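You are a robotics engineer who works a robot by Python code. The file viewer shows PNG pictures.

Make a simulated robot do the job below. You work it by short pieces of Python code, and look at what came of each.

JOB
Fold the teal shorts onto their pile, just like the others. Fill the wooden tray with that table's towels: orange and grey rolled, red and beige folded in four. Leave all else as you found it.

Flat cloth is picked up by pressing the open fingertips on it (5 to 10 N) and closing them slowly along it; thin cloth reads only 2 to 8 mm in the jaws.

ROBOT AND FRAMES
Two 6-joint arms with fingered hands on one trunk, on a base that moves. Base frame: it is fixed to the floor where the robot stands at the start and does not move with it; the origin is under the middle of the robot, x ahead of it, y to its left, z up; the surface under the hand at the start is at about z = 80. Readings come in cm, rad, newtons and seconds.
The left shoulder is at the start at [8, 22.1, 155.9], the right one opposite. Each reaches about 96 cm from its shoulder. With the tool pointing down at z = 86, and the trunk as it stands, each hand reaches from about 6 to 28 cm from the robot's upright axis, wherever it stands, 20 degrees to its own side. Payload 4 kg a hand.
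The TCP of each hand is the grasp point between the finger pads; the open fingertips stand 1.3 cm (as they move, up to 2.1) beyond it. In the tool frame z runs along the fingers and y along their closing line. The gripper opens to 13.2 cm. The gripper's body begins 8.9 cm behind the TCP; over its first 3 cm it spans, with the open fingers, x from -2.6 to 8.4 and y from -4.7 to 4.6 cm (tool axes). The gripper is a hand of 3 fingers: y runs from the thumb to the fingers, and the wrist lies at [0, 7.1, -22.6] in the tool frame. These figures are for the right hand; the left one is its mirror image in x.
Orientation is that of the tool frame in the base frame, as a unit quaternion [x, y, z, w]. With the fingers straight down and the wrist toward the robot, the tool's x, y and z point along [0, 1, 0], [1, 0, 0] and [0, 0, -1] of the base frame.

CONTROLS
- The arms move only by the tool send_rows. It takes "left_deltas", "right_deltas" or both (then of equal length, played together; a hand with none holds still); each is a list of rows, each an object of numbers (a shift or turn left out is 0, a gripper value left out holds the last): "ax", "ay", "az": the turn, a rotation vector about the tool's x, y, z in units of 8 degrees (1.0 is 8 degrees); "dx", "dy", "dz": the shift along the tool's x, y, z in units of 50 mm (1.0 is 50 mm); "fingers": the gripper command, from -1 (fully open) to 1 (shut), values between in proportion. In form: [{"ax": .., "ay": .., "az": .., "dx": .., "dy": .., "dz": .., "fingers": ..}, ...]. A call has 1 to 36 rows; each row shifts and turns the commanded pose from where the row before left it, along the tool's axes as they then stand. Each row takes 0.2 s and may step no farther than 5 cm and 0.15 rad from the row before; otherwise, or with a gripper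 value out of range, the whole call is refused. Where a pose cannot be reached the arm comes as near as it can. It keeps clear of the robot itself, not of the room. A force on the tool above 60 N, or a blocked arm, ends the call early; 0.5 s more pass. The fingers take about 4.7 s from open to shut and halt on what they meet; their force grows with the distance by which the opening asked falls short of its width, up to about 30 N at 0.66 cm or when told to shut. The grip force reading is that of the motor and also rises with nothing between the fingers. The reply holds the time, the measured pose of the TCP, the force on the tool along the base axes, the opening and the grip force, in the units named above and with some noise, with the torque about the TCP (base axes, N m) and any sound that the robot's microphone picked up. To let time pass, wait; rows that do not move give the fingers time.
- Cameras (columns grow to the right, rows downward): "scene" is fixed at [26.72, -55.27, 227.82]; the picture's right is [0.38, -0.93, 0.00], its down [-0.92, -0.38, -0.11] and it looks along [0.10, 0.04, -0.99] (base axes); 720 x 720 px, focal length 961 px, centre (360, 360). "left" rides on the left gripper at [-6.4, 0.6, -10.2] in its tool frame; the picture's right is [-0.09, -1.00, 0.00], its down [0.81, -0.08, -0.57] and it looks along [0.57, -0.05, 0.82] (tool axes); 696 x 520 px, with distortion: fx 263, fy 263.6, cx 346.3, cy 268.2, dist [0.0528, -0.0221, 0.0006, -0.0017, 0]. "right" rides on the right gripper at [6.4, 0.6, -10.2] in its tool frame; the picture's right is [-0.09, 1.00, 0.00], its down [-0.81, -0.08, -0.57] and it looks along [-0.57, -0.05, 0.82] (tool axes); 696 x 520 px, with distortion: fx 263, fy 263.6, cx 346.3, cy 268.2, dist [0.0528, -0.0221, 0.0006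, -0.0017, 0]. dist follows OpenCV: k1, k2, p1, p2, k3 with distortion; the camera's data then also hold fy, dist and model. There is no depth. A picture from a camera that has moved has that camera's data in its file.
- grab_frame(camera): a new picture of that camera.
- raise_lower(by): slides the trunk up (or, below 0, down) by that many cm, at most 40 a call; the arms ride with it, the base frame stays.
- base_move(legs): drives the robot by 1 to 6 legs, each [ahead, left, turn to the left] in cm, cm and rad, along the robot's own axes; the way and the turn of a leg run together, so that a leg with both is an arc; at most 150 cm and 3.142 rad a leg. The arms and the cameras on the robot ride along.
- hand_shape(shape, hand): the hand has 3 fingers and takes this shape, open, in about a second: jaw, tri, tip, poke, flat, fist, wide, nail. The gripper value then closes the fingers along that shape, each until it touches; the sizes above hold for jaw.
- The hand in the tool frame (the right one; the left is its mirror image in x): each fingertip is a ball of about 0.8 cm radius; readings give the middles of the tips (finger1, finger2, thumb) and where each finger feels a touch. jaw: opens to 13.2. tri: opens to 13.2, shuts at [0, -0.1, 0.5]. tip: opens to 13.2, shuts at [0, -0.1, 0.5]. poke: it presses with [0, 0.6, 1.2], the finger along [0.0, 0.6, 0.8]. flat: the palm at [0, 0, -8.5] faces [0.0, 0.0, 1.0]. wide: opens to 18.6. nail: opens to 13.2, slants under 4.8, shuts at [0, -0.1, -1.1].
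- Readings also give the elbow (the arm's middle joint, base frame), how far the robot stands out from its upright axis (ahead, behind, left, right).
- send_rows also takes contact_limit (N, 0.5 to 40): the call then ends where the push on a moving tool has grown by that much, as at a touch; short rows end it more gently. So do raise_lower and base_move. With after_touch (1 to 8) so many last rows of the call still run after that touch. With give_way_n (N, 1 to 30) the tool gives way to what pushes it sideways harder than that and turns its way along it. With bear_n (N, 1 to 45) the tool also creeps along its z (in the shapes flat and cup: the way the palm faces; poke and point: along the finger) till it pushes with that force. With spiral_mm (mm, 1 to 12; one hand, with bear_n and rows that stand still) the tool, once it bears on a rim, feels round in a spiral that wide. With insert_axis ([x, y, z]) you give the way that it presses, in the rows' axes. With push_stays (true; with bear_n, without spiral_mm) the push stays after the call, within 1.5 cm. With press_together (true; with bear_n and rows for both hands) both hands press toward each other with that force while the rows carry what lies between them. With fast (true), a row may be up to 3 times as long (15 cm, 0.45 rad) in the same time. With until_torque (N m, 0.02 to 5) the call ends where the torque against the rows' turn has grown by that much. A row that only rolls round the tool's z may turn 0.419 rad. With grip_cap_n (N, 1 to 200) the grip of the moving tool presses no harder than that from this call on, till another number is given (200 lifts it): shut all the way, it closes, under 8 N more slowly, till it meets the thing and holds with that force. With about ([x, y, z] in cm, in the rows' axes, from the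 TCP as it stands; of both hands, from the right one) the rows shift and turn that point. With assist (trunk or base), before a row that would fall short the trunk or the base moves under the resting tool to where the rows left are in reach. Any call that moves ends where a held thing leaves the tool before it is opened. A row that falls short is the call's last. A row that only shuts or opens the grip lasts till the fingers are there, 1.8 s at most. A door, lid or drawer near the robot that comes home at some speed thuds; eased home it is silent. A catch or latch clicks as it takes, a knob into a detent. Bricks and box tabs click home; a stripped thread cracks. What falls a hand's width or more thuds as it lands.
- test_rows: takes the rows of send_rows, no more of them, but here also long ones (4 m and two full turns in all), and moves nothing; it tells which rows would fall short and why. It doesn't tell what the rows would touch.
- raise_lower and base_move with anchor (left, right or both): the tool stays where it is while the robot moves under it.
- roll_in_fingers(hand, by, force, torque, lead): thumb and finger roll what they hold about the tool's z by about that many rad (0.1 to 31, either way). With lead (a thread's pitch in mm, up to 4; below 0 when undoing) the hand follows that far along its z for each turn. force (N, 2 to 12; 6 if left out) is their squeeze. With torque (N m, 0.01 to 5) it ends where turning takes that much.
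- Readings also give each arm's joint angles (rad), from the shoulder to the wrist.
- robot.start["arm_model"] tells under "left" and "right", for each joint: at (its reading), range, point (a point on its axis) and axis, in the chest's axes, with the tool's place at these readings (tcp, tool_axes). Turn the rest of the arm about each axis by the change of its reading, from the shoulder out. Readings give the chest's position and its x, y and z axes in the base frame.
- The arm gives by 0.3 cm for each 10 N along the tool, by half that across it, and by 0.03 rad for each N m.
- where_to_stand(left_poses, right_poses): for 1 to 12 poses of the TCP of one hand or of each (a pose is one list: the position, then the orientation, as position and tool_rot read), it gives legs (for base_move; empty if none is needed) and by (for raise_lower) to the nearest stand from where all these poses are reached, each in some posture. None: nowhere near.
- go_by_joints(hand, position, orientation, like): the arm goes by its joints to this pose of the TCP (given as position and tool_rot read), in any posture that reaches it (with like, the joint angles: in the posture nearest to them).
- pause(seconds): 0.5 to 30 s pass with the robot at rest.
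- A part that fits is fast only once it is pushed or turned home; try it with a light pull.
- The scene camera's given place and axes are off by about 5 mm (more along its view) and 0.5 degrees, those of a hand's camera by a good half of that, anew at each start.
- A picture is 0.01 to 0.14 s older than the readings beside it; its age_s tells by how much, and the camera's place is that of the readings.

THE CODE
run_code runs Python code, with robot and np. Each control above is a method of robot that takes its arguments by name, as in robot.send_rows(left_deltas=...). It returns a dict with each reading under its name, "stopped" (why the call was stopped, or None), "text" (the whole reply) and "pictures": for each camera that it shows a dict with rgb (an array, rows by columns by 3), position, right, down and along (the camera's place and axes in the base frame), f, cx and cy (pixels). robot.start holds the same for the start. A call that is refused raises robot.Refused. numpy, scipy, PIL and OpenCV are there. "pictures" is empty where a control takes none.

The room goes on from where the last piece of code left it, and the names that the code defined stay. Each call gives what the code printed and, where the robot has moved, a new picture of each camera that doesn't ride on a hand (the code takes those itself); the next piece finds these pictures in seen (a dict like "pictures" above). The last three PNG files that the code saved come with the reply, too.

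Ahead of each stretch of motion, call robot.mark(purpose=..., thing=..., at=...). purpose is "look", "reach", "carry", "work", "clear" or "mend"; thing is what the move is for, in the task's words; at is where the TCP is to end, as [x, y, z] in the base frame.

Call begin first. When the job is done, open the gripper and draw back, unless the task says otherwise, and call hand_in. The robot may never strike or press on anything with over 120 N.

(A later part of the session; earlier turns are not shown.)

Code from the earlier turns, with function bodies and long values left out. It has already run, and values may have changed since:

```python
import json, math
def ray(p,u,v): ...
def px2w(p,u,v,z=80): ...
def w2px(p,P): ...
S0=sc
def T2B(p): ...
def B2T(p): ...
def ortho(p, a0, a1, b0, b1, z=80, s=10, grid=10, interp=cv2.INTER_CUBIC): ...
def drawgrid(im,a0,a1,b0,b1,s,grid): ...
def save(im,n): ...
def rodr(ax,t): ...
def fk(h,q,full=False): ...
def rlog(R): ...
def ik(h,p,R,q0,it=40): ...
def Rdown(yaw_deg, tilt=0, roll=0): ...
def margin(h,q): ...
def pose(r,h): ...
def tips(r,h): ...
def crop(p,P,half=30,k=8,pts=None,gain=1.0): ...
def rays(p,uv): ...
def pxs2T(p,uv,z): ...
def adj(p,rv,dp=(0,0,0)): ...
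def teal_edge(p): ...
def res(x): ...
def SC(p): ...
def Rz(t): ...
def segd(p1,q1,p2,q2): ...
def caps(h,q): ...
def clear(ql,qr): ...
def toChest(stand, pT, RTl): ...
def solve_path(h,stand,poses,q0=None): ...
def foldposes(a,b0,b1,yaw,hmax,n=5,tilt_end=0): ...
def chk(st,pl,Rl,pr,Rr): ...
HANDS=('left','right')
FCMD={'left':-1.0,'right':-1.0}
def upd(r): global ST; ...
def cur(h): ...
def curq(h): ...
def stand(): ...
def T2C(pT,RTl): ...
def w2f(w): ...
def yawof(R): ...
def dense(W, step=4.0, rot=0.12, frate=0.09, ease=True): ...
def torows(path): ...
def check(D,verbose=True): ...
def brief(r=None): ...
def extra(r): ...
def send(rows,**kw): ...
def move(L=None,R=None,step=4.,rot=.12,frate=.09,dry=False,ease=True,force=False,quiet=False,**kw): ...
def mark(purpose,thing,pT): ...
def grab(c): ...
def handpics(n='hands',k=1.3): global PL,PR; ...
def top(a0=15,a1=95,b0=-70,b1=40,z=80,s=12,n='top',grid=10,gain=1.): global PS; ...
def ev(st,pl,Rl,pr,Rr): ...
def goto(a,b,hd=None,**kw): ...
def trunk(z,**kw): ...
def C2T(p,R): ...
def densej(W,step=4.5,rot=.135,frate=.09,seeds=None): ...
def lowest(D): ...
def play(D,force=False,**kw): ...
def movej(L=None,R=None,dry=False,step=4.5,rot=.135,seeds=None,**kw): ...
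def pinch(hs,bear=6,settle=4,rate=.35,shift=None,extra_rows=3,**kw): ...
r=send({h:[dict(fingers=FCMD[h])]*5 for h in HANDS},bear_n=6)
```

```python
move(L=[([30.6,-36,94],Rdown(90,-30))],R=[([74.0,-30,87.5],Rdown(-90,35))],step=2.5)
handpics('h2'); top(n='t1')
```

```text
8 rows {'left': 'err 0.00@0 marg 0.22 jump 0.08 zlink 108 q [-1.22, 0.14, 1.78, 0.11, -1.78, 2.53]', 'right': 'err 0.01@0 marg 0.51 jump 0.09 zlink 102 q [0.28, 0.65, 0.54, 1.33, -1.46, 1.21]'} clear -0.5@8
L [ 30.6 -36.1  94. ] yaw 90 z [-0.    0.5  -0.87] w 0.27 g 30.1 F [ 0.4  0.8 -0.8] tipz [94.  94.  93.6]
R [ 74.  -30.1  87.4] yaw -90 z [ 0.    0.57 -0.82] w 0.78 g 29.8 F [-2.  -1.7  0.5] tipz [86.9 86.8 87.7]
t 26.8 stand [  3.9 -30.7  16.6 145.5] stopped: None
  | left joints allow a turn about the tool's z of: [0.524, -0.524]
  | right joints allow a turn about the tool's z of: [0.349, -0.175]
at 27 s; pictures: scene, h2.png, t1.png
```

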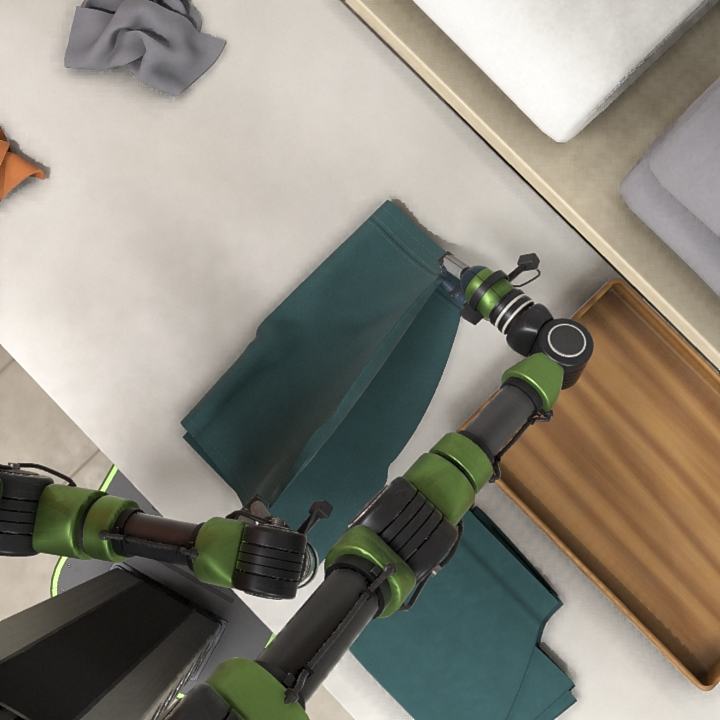

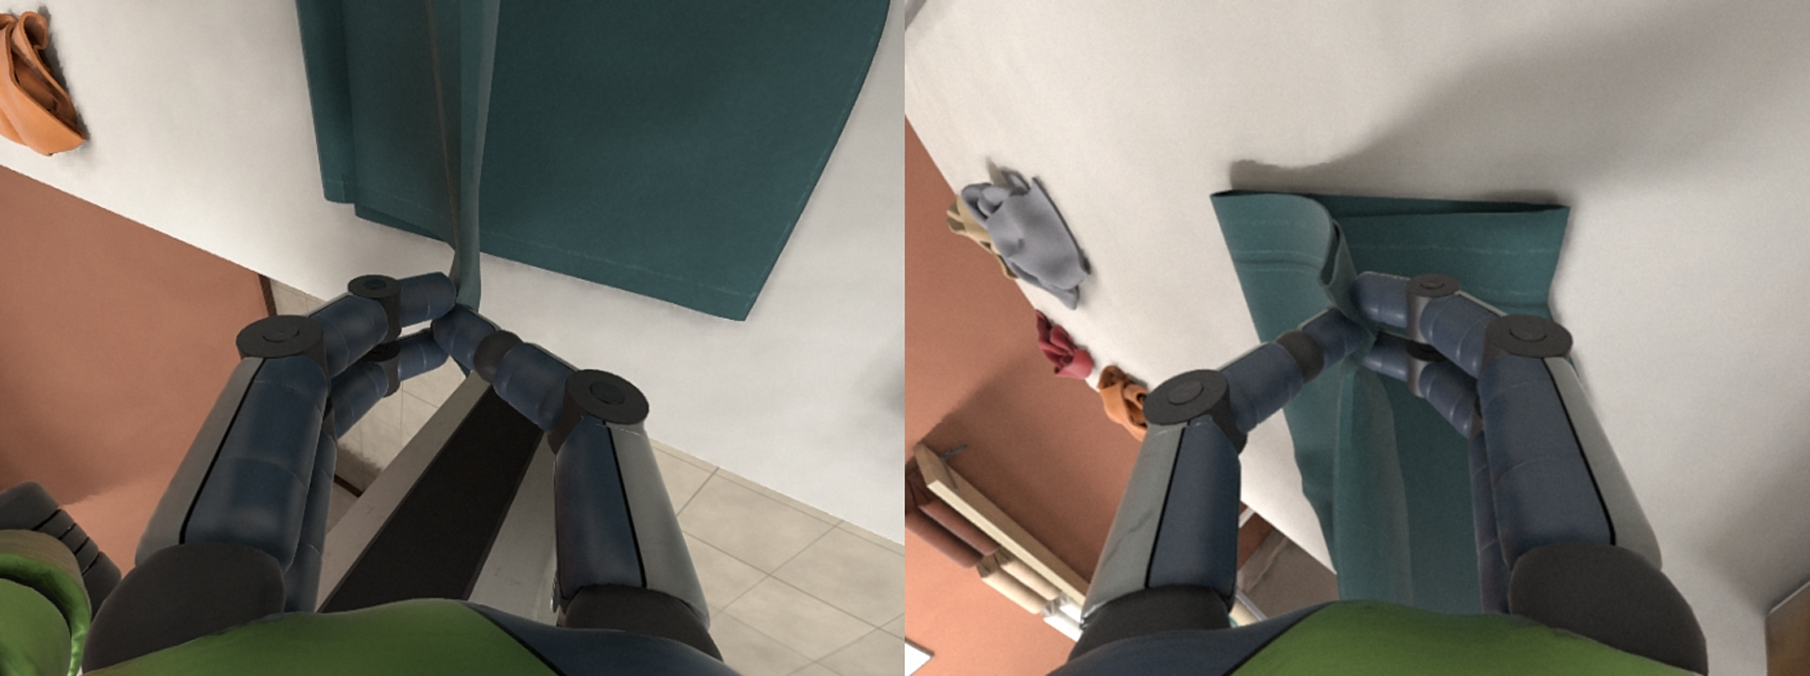

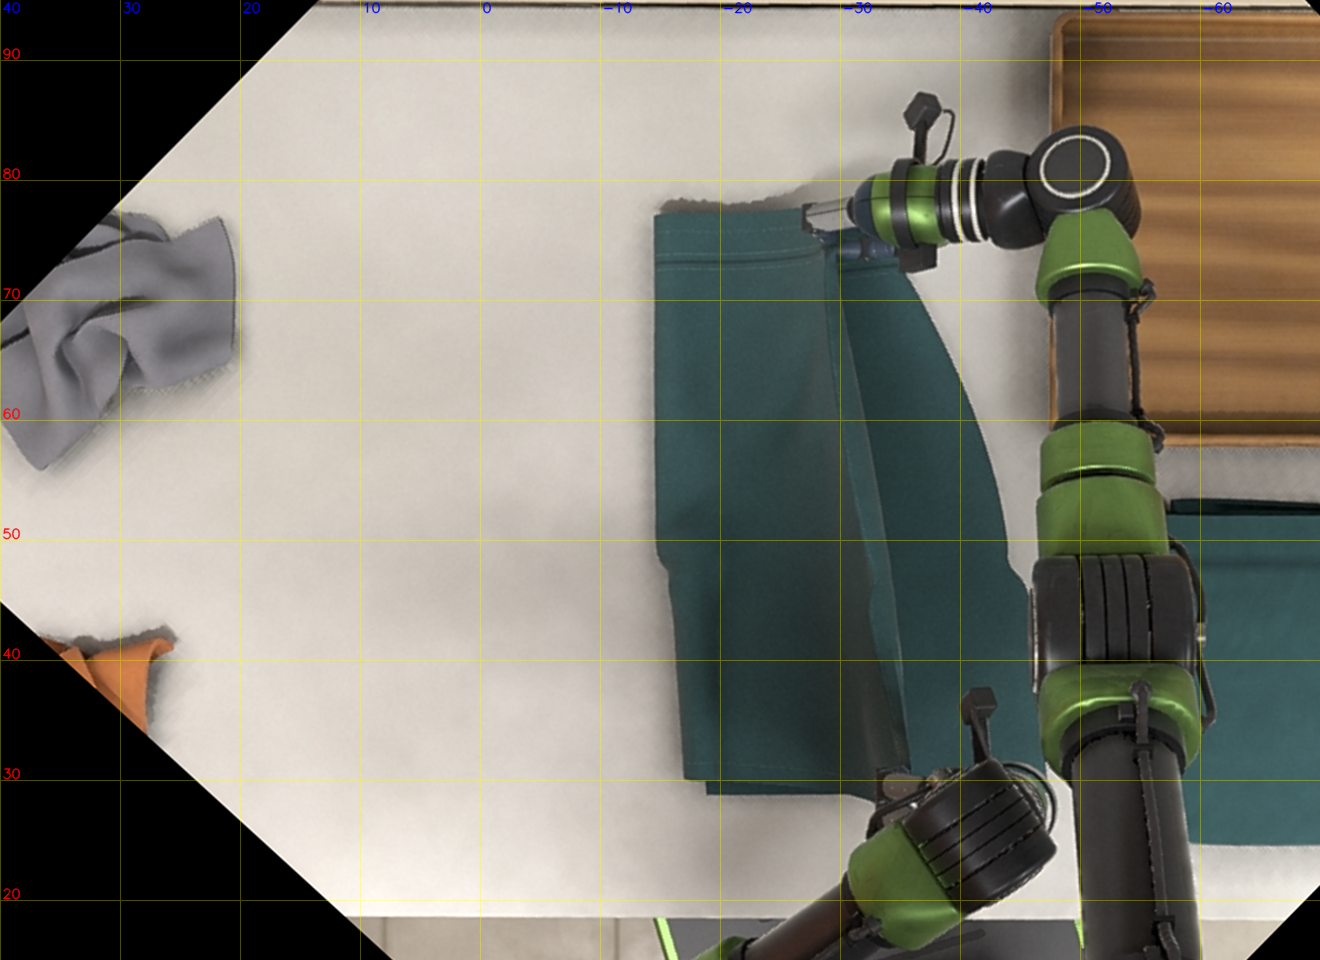

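```python
D=move(L=[([30.8,-42,89],Rdown(90,-32)),([31.1,-45.6,83.2],Rdown(90,-36))],R=[([73.9,-32,85.3],Rdown(-90,32)),([73.6,-33.2,83.2],Rdown(-90,28))],step=2,dry=True)
t=robot.test_rows(**{h+'_deltas':torows(D[h]) for h in D})
if 'every row' in t['text']:
    play(D); handpics('h2'); top(n='t1')
```

```text
10 rows {'left': 'err 0.01@1 marg 0.24 jump 0.11 zlink 106 q [-1.35, 0.43, 1.04, 0.04, -1.41, 2.62]', 'right': 'err 0.01@10 marg 0.23 jump 0.04 zlink 100 q [0.3, 0.76, 0.26, 1.24, -1.38, 1.05]'} clear -0.6@2
every row is in reach
left fingertips at the last pose, as now bent (base frame): [[11.7, -54.1, 83.3], [9.5, -53.1, 83.2], [10.3, -54.4, 82.9]]
right fingertips at the last pose, as now bent (base frame): [[55.3, -60.5, 82.8], [53.1, -59.6, 82.7], [54.5, -59.2, 83.5]]
10 rows {'left': 'err 0.01@1 marg 0.24 jump 0.11 zlink 106 q [-1.35, 0.43, 1.04, 0.04, -1.41, 2.62]', 'right': 'err 0.01@10 marg 0.23 jump 0.04 zlink 100 q [0.3, 0.76, 0.26, 1.24, -1.38, 1.05]'} clear -0.6@2
L [ 31.1 -45.5  83.2] yaw 90 z [ 0.    0.59 -0.81] w 0.27 g 29.6 F [ 0.   1.7 -0.7] tipz [83.2 83.2 82.8]
R [ 73.5 -33.2  83.3] yaw -90 z [-0.    0.47 -0.88] w 0.78 g 30.0 F [-1.6 -1.9  0.7] tipz [82.8 82.7 83.5]
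t 30.3 stand [  3.9 -30.7  16.6 145.5] stopped: None
  | left joints allow a turn about the tool's z of: [1.047, -0.349]
  | right joints allow a turn about the tool's z of: [0.524, 0.0]
at 30 s; pictures: scene, h2.png, t1.png
```

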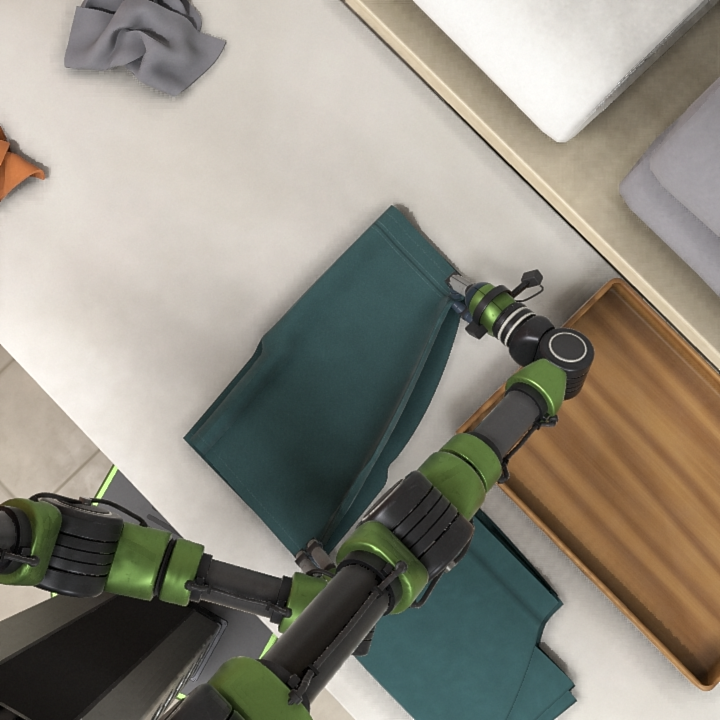

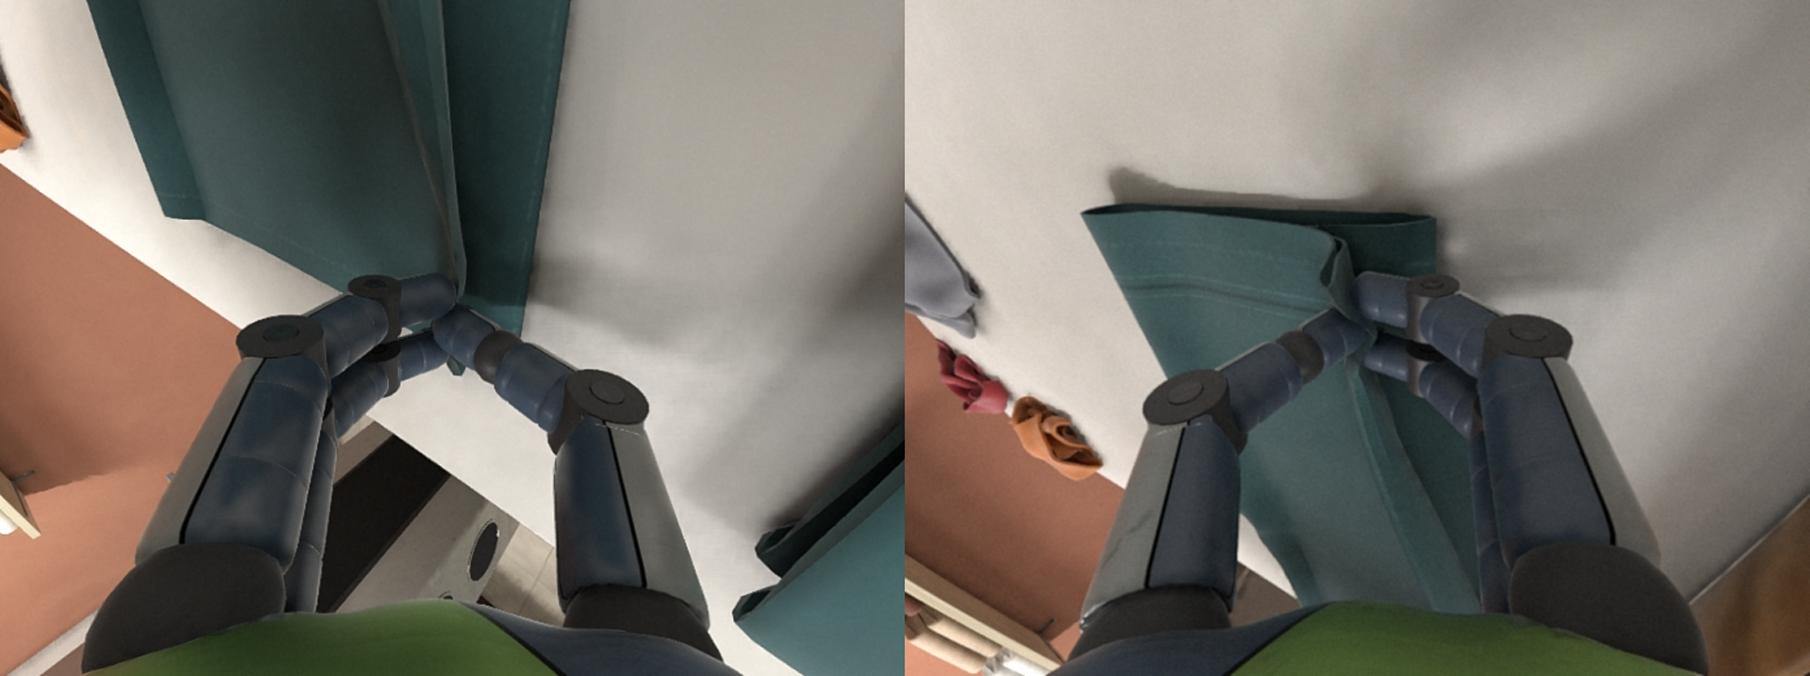

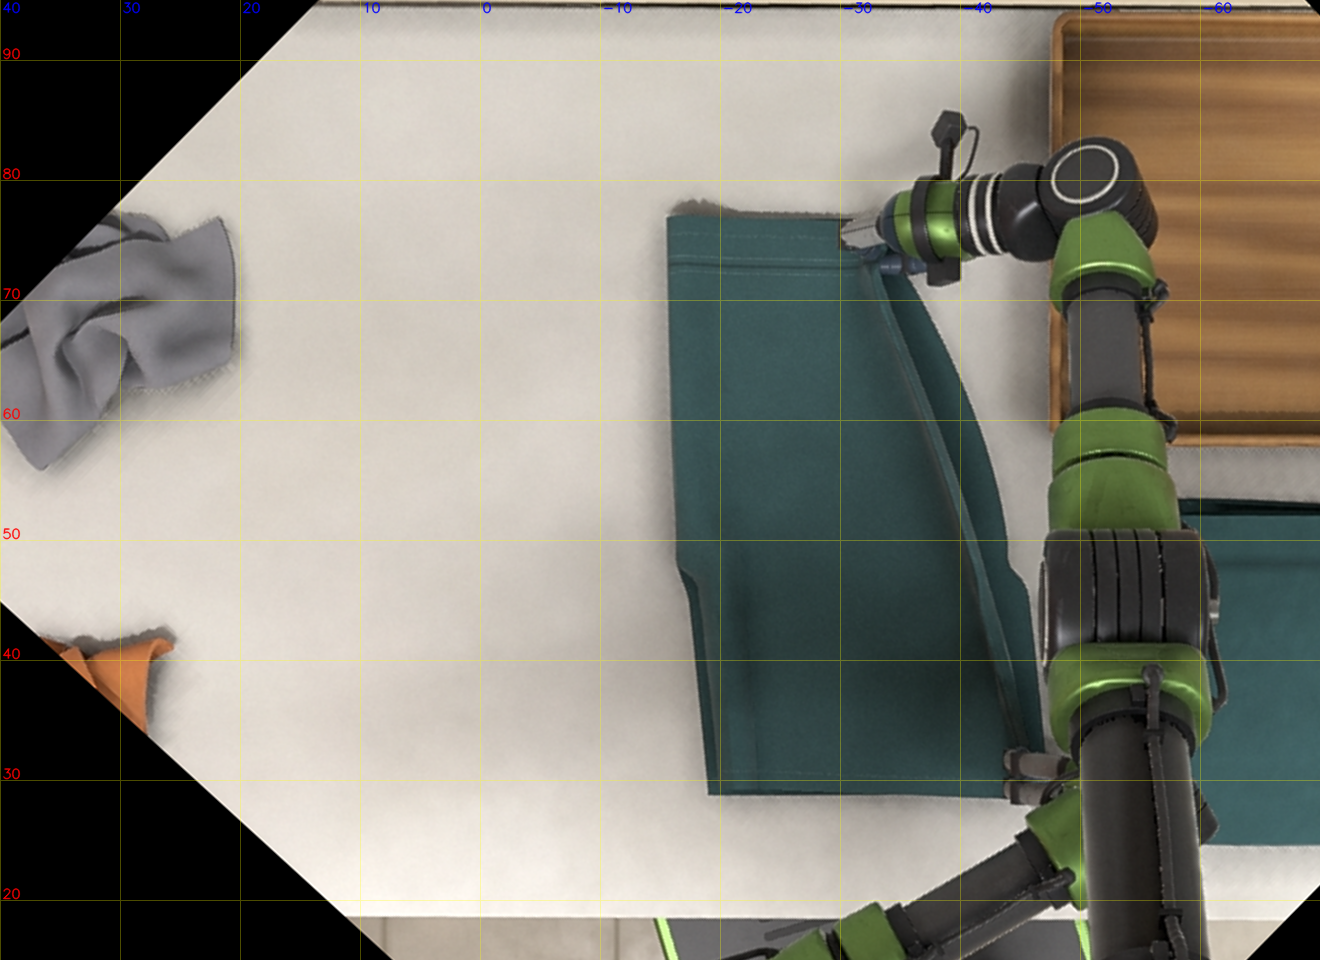

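```python
mark('clear','teal shorts',[31.1,-48,88])
move(L=[([31.3,-46.3,83.3],None,2.5),([31.3,-48.6,84.2],Rdown(90,-25),3.5),([32,-48.5,89],Rdown(90,-10),4)],
     R=[([73.4,-33.9,83.4],None,2.8),([73.2,-36.3,84.4],Rdown(-90,20),3.5),([71,-37,89],Rdown(-90,10),4)],step=2)
handpics('h2'); top(n='t1')
```

```text
11 rows {'left': 'err 0.00@0 marg 0.38 jump 0.13 zlink 106 q [-1.25, 0.23, 1.53, 0.3, -1.33, 2.52]', 'right': 'err 0.01@5 marg 0.26 jump 0.21 zlink 100 q [0.26, 0.42, 1.17, 0.87, -1.56, 1.61]'} clear -7.8@11
Traceback (most recent call last):
  File "code21", line 3, in <module>
    move(L=[([31.3,-46.3,83.3],None,2.5),([31.3,-48.6,84.2],Rdown(90,-25),3.5),([32,-48.5,89],Rdown(90,-10),4)],
    ~~~~^^^^^^^^^^^^^^^^^^^^^^^^^^^^^^^^^^^^^^^^^^^^^^^^^^^^^^^^^^^^^^^^^^^^^^^^^^^^^^^^^^^^^^^^^^^^^^^^^^^^^^^^
  File "code11", line 96, in move
    if not force and (not good or cl<-4): raise RuntimeError('path not ok')
                                          ^^^^^^^^^^^^^^^^^^^^^^^^^^^^^^^^^
RuntimeError: path not ok
at 30 s; pictures: none, as the robot has not moved
```

```python
move(L=[([31.3,-46.3,83.3],None,2.5),([31.0,-48.2,84.0],Rdown(90,-25),3.5),([30.5,-46,87.5],Rdown(90,-8),4)],
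     R=[([73.4,-33.9,83.4],None,2.8),([73.0,-36.3,84.4],Rdown(-90,28),3.5),([72,-39,88],Rdown(-90,28),4)],step=2)
handpics('h2'); top(n='t1')
```

```text
11 rows {'left': 'err 0.01@6 marg 0.38 jump 0.16 zlink 106 q [-1.23, 0.13, 1.61, 0.33, -1.29, 2.49]', 'right': 'err 0.01@6 marg 0.26 jump 0.13 zlink 100 q [0.4, 0.51, 0.88, 1.17, -1.6, 1.36]'} clear -0.6@9
L [ 30.5 -46.   87.5] yaw 90 z [ 0.    0.14 -0.99] w 3.78 g 0.2 F [-0.4  0.  -0.6] tipz [87.3 87.2 86.7]
R [ 72.  -38.9  88. ] yaw -90 z [-0.    0.47 -0.88] w 3.82 g 0.1 F [-0.7 -1.4  0.7] tipz [86.2 86.3 89. ]
t 33.9 stand [  3.9 -30.7  16.6 145.5] stopped: None
  | left joints allow a turn about the tool's z of: [0.349, -0.349]
  | right joints allow a turn about the tool's z of: [0.175, -2.793]
at 34 s; pictures: scene, h2.png, t1.png
```

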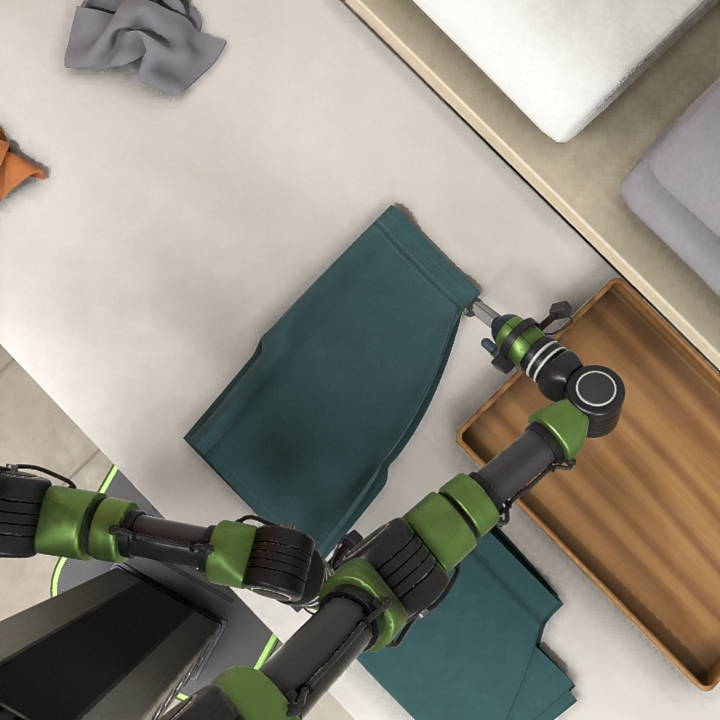

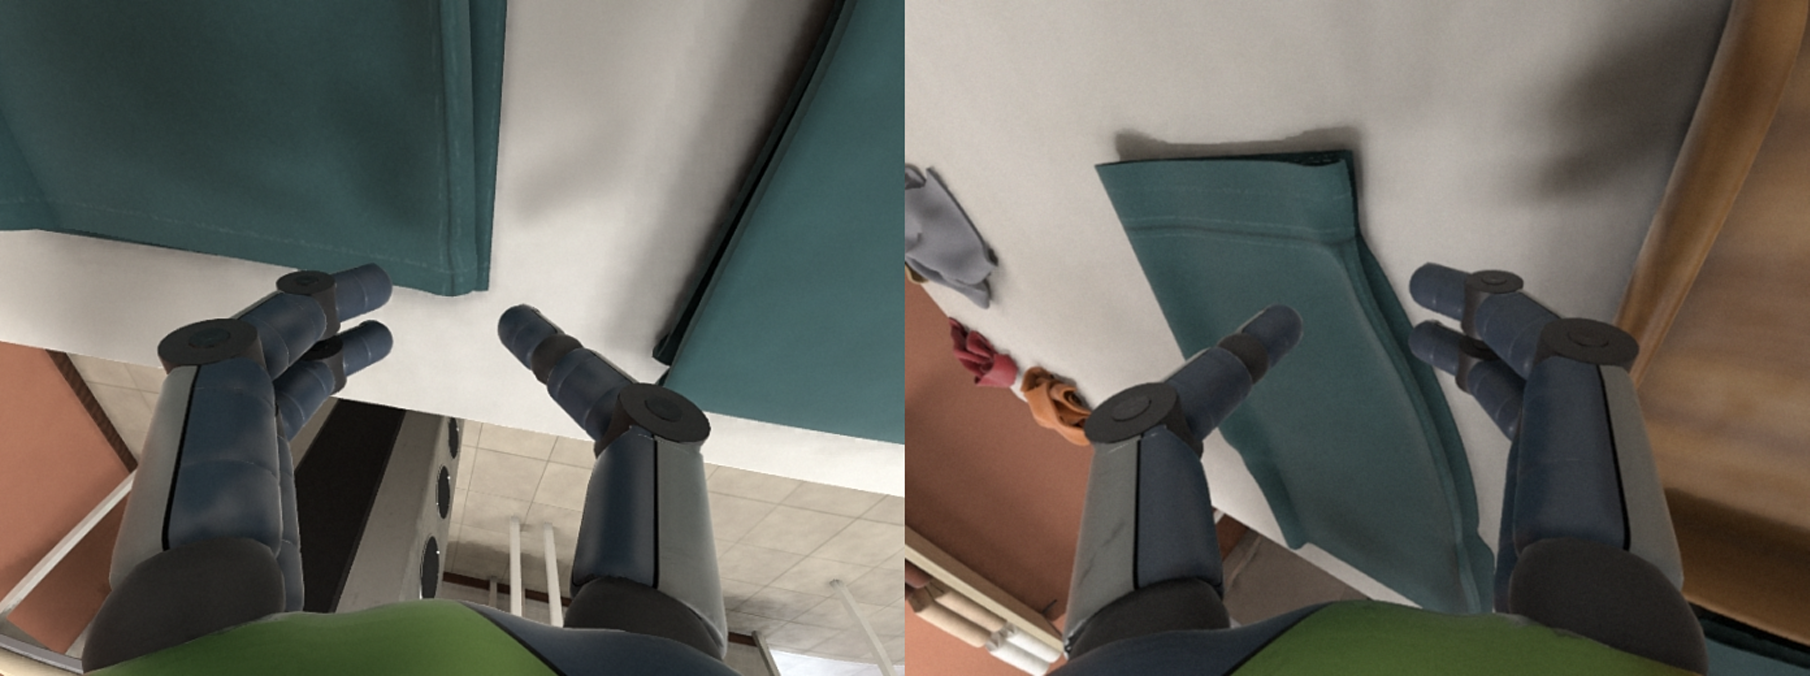

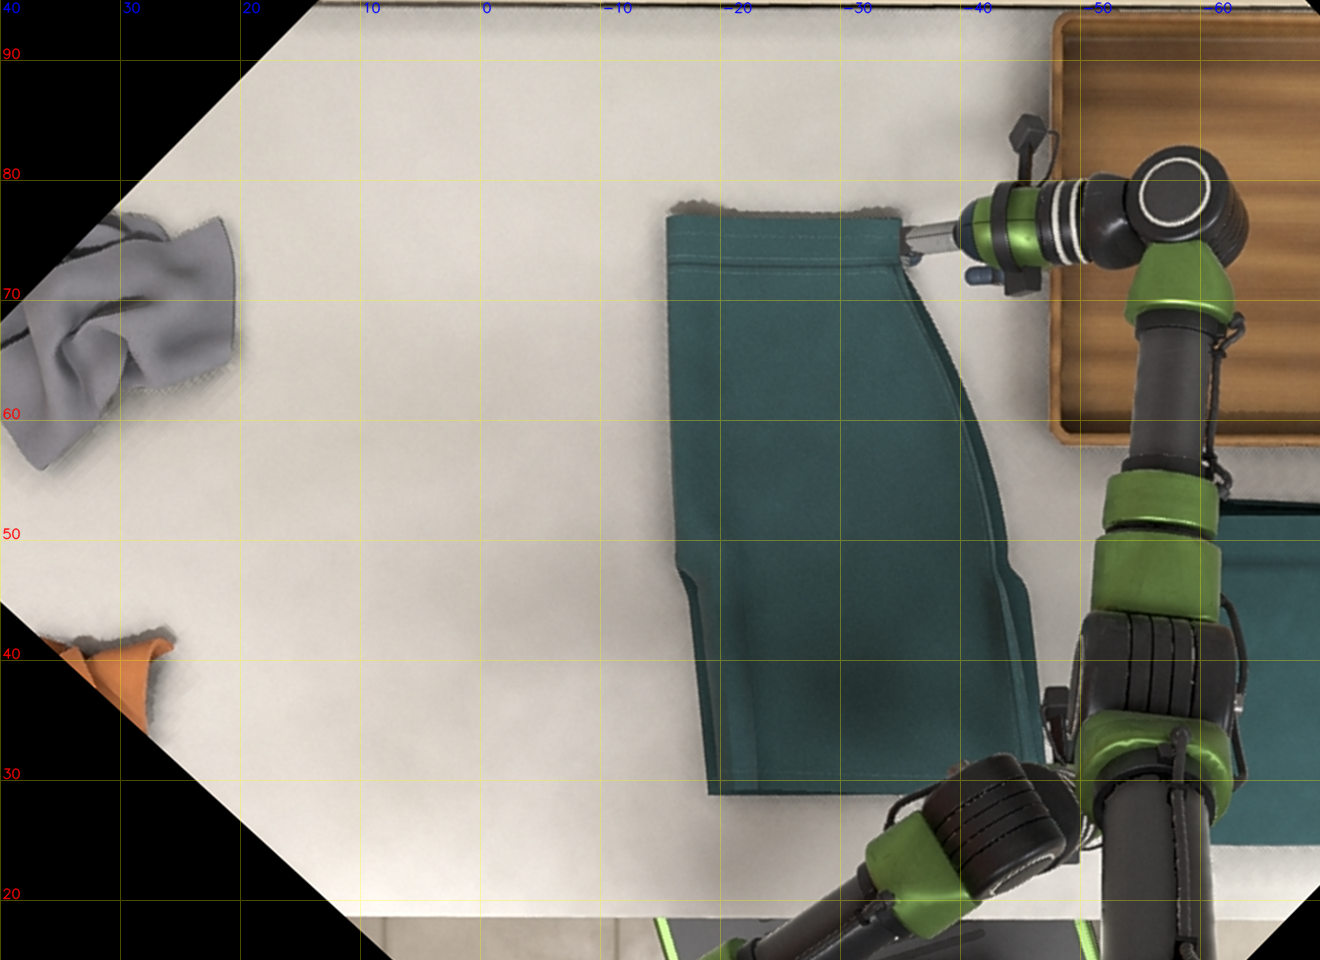

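```python
ims=[]
for z in [82,83,84]:
    a=ortho(SC(S0),20,45,-68,-50,z=z,s=25,grid=0); b=ortho(PL,20,45,-68,-50,z=z,s=25,grid=0)
    ims.append(drawgrid(np.clip(a*.6+b*.9,0,255).astype(np.uint8),20,45,-68,-50,25,5))
save(np.hstack(ims),'o')
save(ortho(SC(S0),20,60,-95,-50,z=83,s=25,grid=5),'pile')
def ev2(st,pl,Rl,pr,Rr,ql=[-.3,0,1.8,.6,-1.5,1.8],qr=[-.3,0,1.8,.6,-1.5,1.8]):
    a=solve_path('left',st,[(np.array(pl,float),Rl)],q0=ql); b=solve_path('right',st,[(np.array(pr,float),Rr)],q0=qr)
    if not a or not b: return (bool(a),bool(b))
    return float(round(clear(a[0][0],b[0][0]),1)),float(round(a[1],2)),float(round(b[1],2)),a[0][0].round(2).tolist(),b[0][0].round(2).tolist()
def Ry(d): return rodr([0,1,0],math.radians(d))
def Rx(d): return rodr([1,0,0],math.radians(d))
print(Ry(-45)@Rdown(90)[:,2])
print(ev2(stand(),[49.4,-17.8,82],Rdown(90),[49.4,-42,82],Rdown(-90)))
for z,p in [(100,25),(113,40),(113,55),(116,60)]:
    print(z,p,ev2(stand(),[49.4,-17.8,z],Ry(-p)@Rdown(90),[49.4,-42,z],Ry(-p)@Rdown(-90)))
for st in [(-5,-70,0,145.5),(-12,-70,0,145.5),(-18,-70,0,145.5)]:
    for a,z,p in [(54,113,50),(40,100,55),(25,86,60)]:
        print(st,a,z,p,ev2(st,[a,-58,z],Ry(-p)@Rdown(90),[a,-82,z],Ry(-p)@Rdown(-90)))
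```

```text
[ 0.70710678  0.         -0.70710678]
(13.2, 0.5, 0.44, [-0.37, 0.17, 1.37, 0.7, -1.5, 1.61], [0.27, -0.18, 1.75, 0.7, -1.57, 1.59])
100 25 (13.2, 0.45, 0.17, [-0.39, -0.03, 2.08, 0.65, -1.55, 1.67], [0.26, -0.39, 2.39, 0.69, -1.55, 1.59])
113 40 (True, False)
113 55 (True, False)
116 60 (True, False)
(-5, -70, 0, 145.5) 54 113 50 (13.0, 0.33, 0.33, [-0.08, 0.04, 2.23, 0.64, -1.4, 1.51], [-0.09, 0.04, 2.23, 0.64, -1.4, 1.52])
(-5, -70, 0, 145.5) 40 100 55 (13.0, 0.31, 0.31, [-0.15, -0.53, 2.26, 0.78, -0.88, 1.11], [-0.17, -0.53, 2.26, 0.77, -0.86, 1.13])
(-5, -70, 0, 145.5) 25 86 60 (13.0, 0.34, 0.35, [-0.87, -0.81, 1.88, 0.75, 0.13, 1.22], [-0.93, -0.8, 1.88, 1.0, 0.17, 0.99])
(-12, -70, 0, 145.5) 54 113 50 (13.0, 0.55, 0.55, [-0.07, 0.21, 2.02, 0.66, -1.37, 1.47], [-0.08, 0.21, 2.02, 0.65, -1.37, 1.48])
(-12, -70, 0, 145.5) 40 100 55 (13.0, 0.44, 0.44, [-0.11, -0.33, 2.13, 0.77, -0.96, 1.14], [-0.12, -0.33, 2.13, 0.76, -0.95, 1.15])
(-12, -70, 0, 145.5) 25 86 60 (13.0, 0.48, 0.48, [-0.29, -0.67, 1.85, 1.47, -0.44, 0.27], [-0.33, -0.67, 1.85, 1.48, -0.41, 0.28])
(-18, -70, 0, 145.5) 54 113 50 (13.0, 0.68, 0.69, [-0.06, 0.35, 1.82, 0.67, -1.33, 1.43], [-0.07, 0.35, 1.81, 0.67, -1.32, 1.43])
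(-18, -70, 0, 145.5) 40 100 55 (13.0, 0.57, 0.58, [-0.09, -0.17, 1.99, 0.77, -0.99, 1.14], [-0.1, -0.17, 1.99, 0.77, -0.98, 1.15])
(-18, -70, 0, 145.5) 25 86 60 (13.0, 0.62, 0.62, [-0.18, -0.53, 1.79, 1.32, -0.56, 0.4], [-0.21, -0.53, 1.79, 1.32, -0.54, 0.41])
at 34 s; pictures: o.png, pile.png
```

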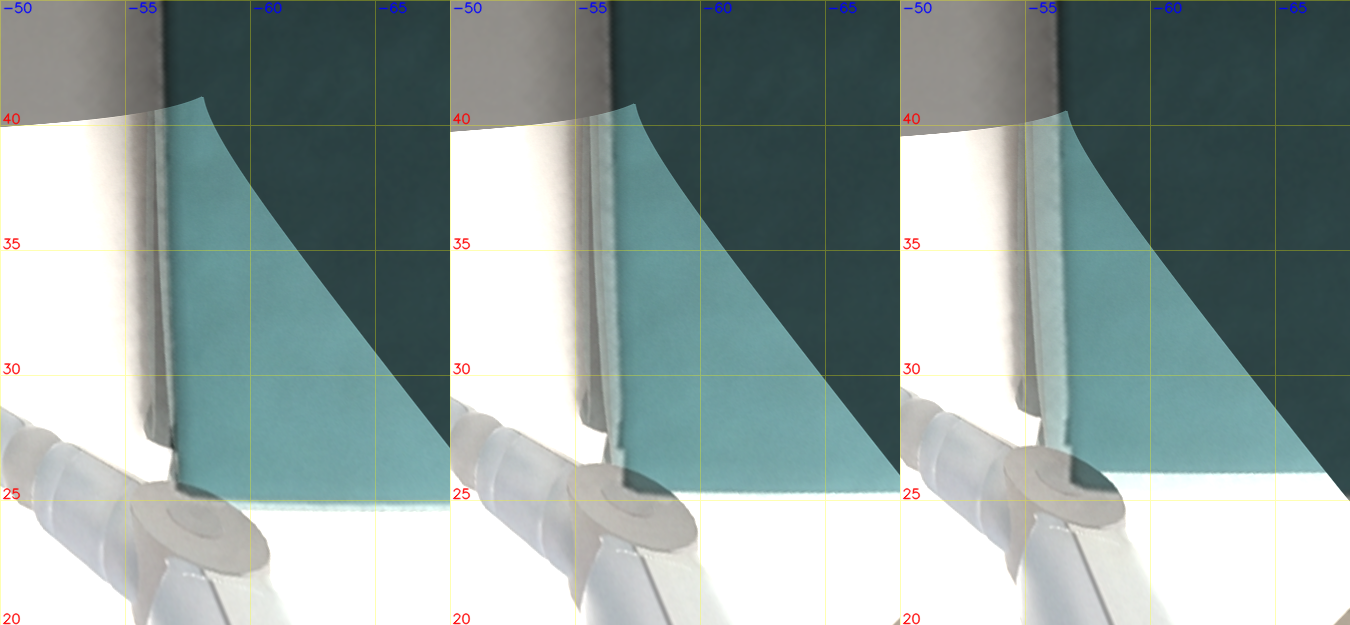

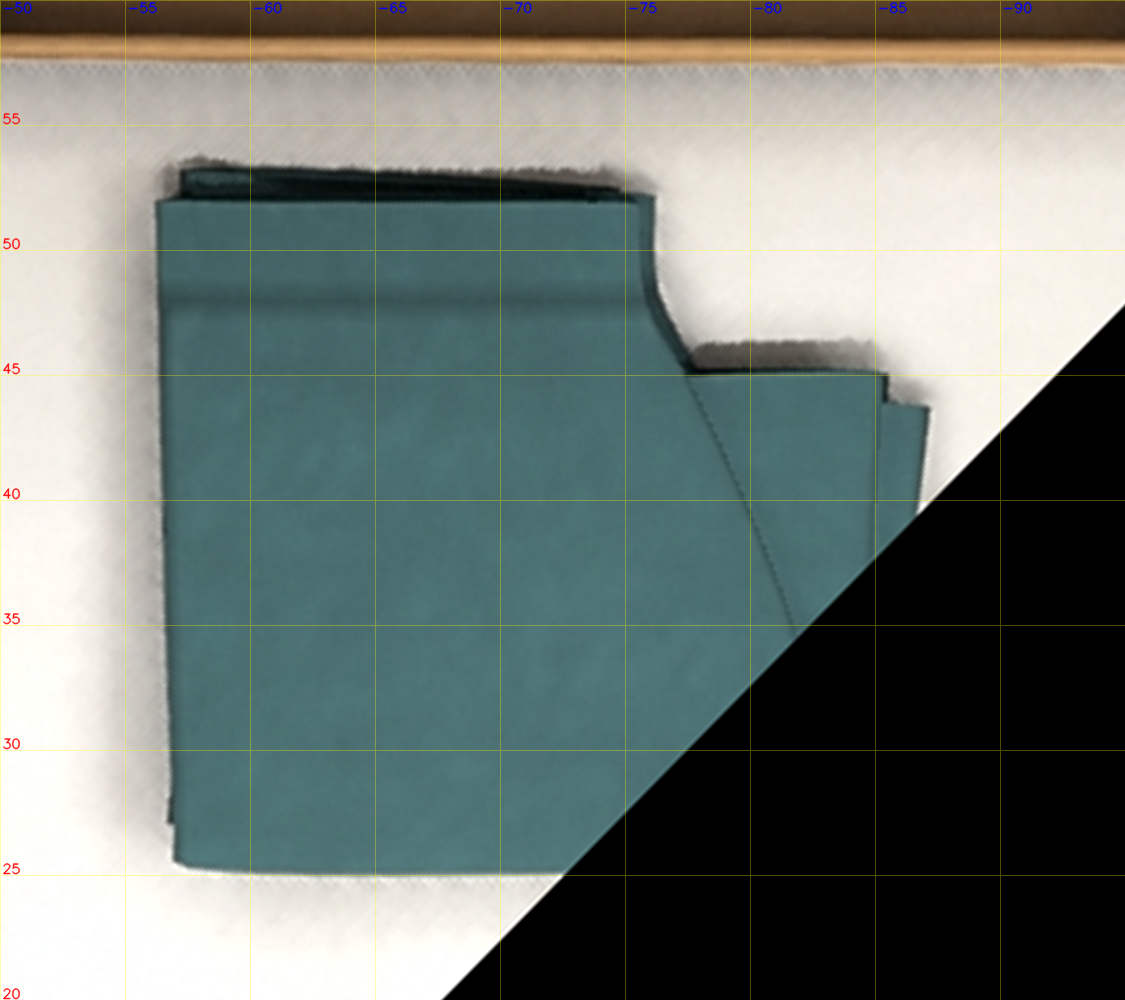

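```python
mark('reach','teal shorts',[49.4,-17.7,82])
D=movej(L=[([47,-21,89],Rdown(90,3),3.6),([49.4,-17.7,84.5],Rdown(90,5),3.6)],R=[([54,-43,89],Rdown(-90,10),3.6),([49.4,-42.2,84.5],Rdown(-90,5),3.6)],dry=True)
play(D)
handpics('h2')
save(np.hstack([ortho(PL,40,60,-28,-8,z=80.7,s=30,grid=5),ortho(PR,40,60,-52,-32,z=80.5,s=30,grid=5)]),'o')
```

```text
left lowest tip 82.5 at [ 49. -18.  85.] path [[30.0, -46.0, 87.0], [34.0, -41.0, 88.0], [38.0, -34.0, 88.0], [42.0, -27.0, 88.0], [46.0, -22.0, 89.0], [49.0, -18.0, 85.0]]
right lowest tip 82.5 at [ 49. -42.  85.] path [[72.0, -39.0, 88.0], [71.0, -39.0, 91.0], [67.0, -40.0, 93.0], [62.0, -42.0, 93.0], [56.0, -43.0, 90.0], [49.0, -42.0, 85.0]]
11 rows {'left': 'err 0.00@3 marg 0.39 jump 0.13 zlink 106 q [-0.32, 0.17, 1.43, 0.78, -1.57, 1.61]', 'right': 'err 0.00@3 marg 0.24 jump 0.18 zlink 105 q [0.34, -0.18, 1.81, 0.79, -1.65, 1.58]'} clear -0.1@1
every row is in reach
left fingertips at the last pose, as now bent (base frame): [[40.5, -33.8, 83.7], [38.3, -32.9, 83.6], [37.2, -38.6, 84.2]]
right fingertips at the last pose, as now bent (base frame): [[28.6, -61.3, 83.6], [26.4, -60.4, 83.7], [29.7, -55.6, 84.2]]
11 rows {'left': 'err 0.00@3 marg 0.39 jump 0.13 zlink 106 q [-0.32, 0.17, 1.43, 0.78, -1.57, 1.61]', 'right': 'err 0.00@3 marg 0.24 jump 0.18 zlink 105 q [0.34, -0.18, 1.81, 0.79, -1.65, 1.58]'} clear -0.1@1
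L [ 49.4 -17.7  84.4] yaw 90 z [-0.01 -0.09 -1.  ] w 3.59 g 0.1 F [-0.1 -0.3  0.7] tipz [83.6 83.6 84.3]
R [ 49.4 -42.2  84.4] yaw -90 z [ 0.    0.09 -1.  ] w 3.59 g 0.0 F [ 0.3 -0.2  0.5] tipz [83.6 83.7 84.3]
t 37.5 stand [  3.9 -30.7  16.6 145.5] stopped: None
  | left joints allow a turn about the tool's z of: [0.698, -1.222]
  | right joints allow a turn about the tool's z of: [1.222, -0.524]
at 38 s; pictures: scene, h2.png, o.png
```

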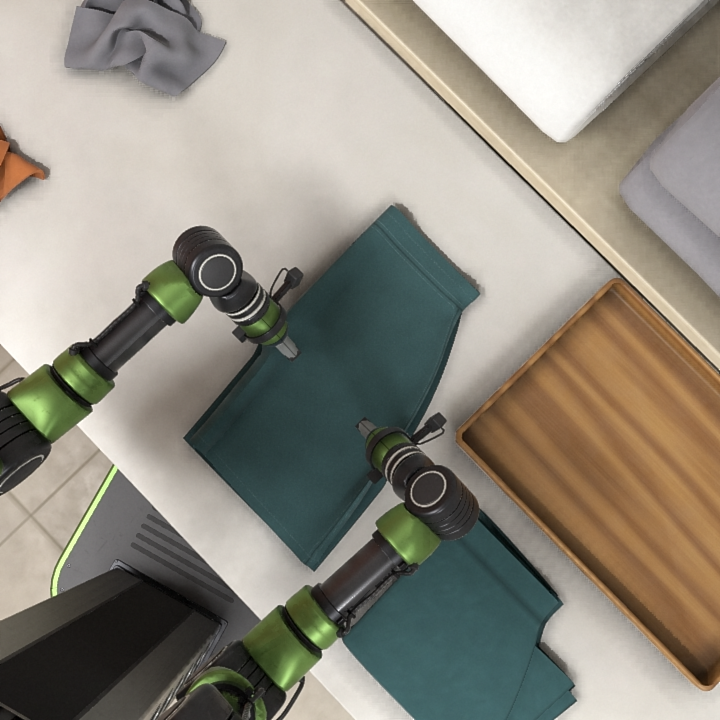

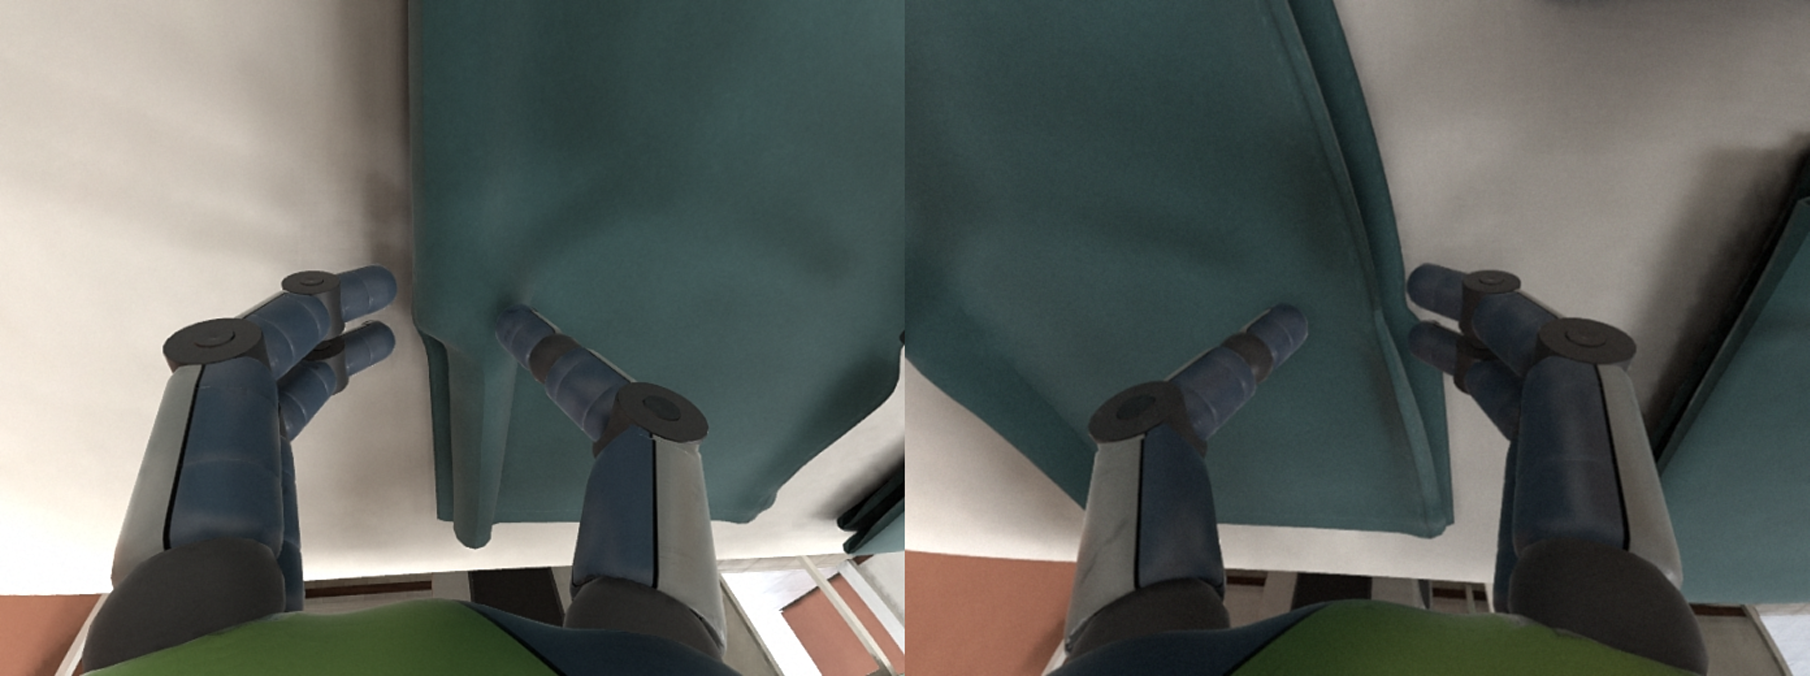

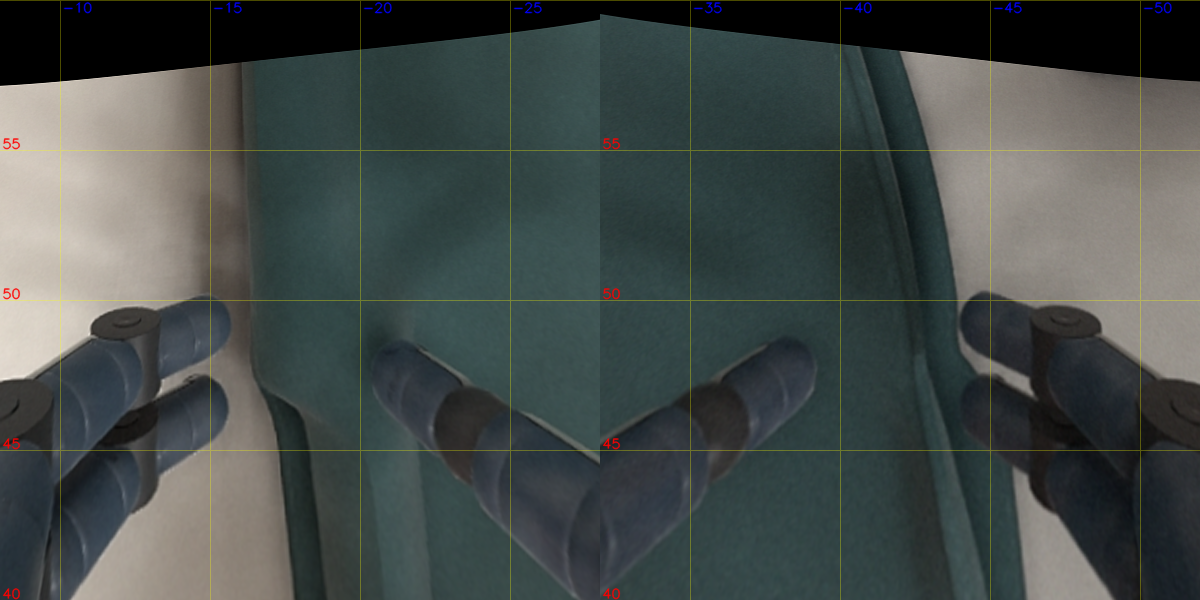

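```python
move(L=[([49.4,-17.7,81.9],Rdown(90,5),3.6)],R=[([49.6,-42.0,81.9],Rdown(-90,5),4.2)],step=1.2,quiet=True)
pinch(HANDS,settle=4,shift={'left':[0,-1.2,0],'right':[0,1.4,0]},extra_rows=1)
handpics('h2',k=1.4)
```

```text
L [ 49.4 -18.9  81.2] yaw 90 z [ 0.01 -0.09 -1.  ] w 1.01 g 29.6 F [1.  1.9 6.3] tipz [80.8 81.  81.3]
R [ 49.5 -40.6  81.2] yaw -90 z [ 0.    0.09 -1.  ] w 1.09 g 29.7 F [-0.5 -2.7  7. ] tipz [81.  80.9 81.3]
t 42.8 stand [  3.9 -30.7  16.6 145.5] stopped: None
  | left joints allow a turn about the tool's z of: [1.047, -1.222]
  | right joints allow a turn about the tool's z of: [1.222, -0.698]
at 43 s; pictures: scene, h2.png
```

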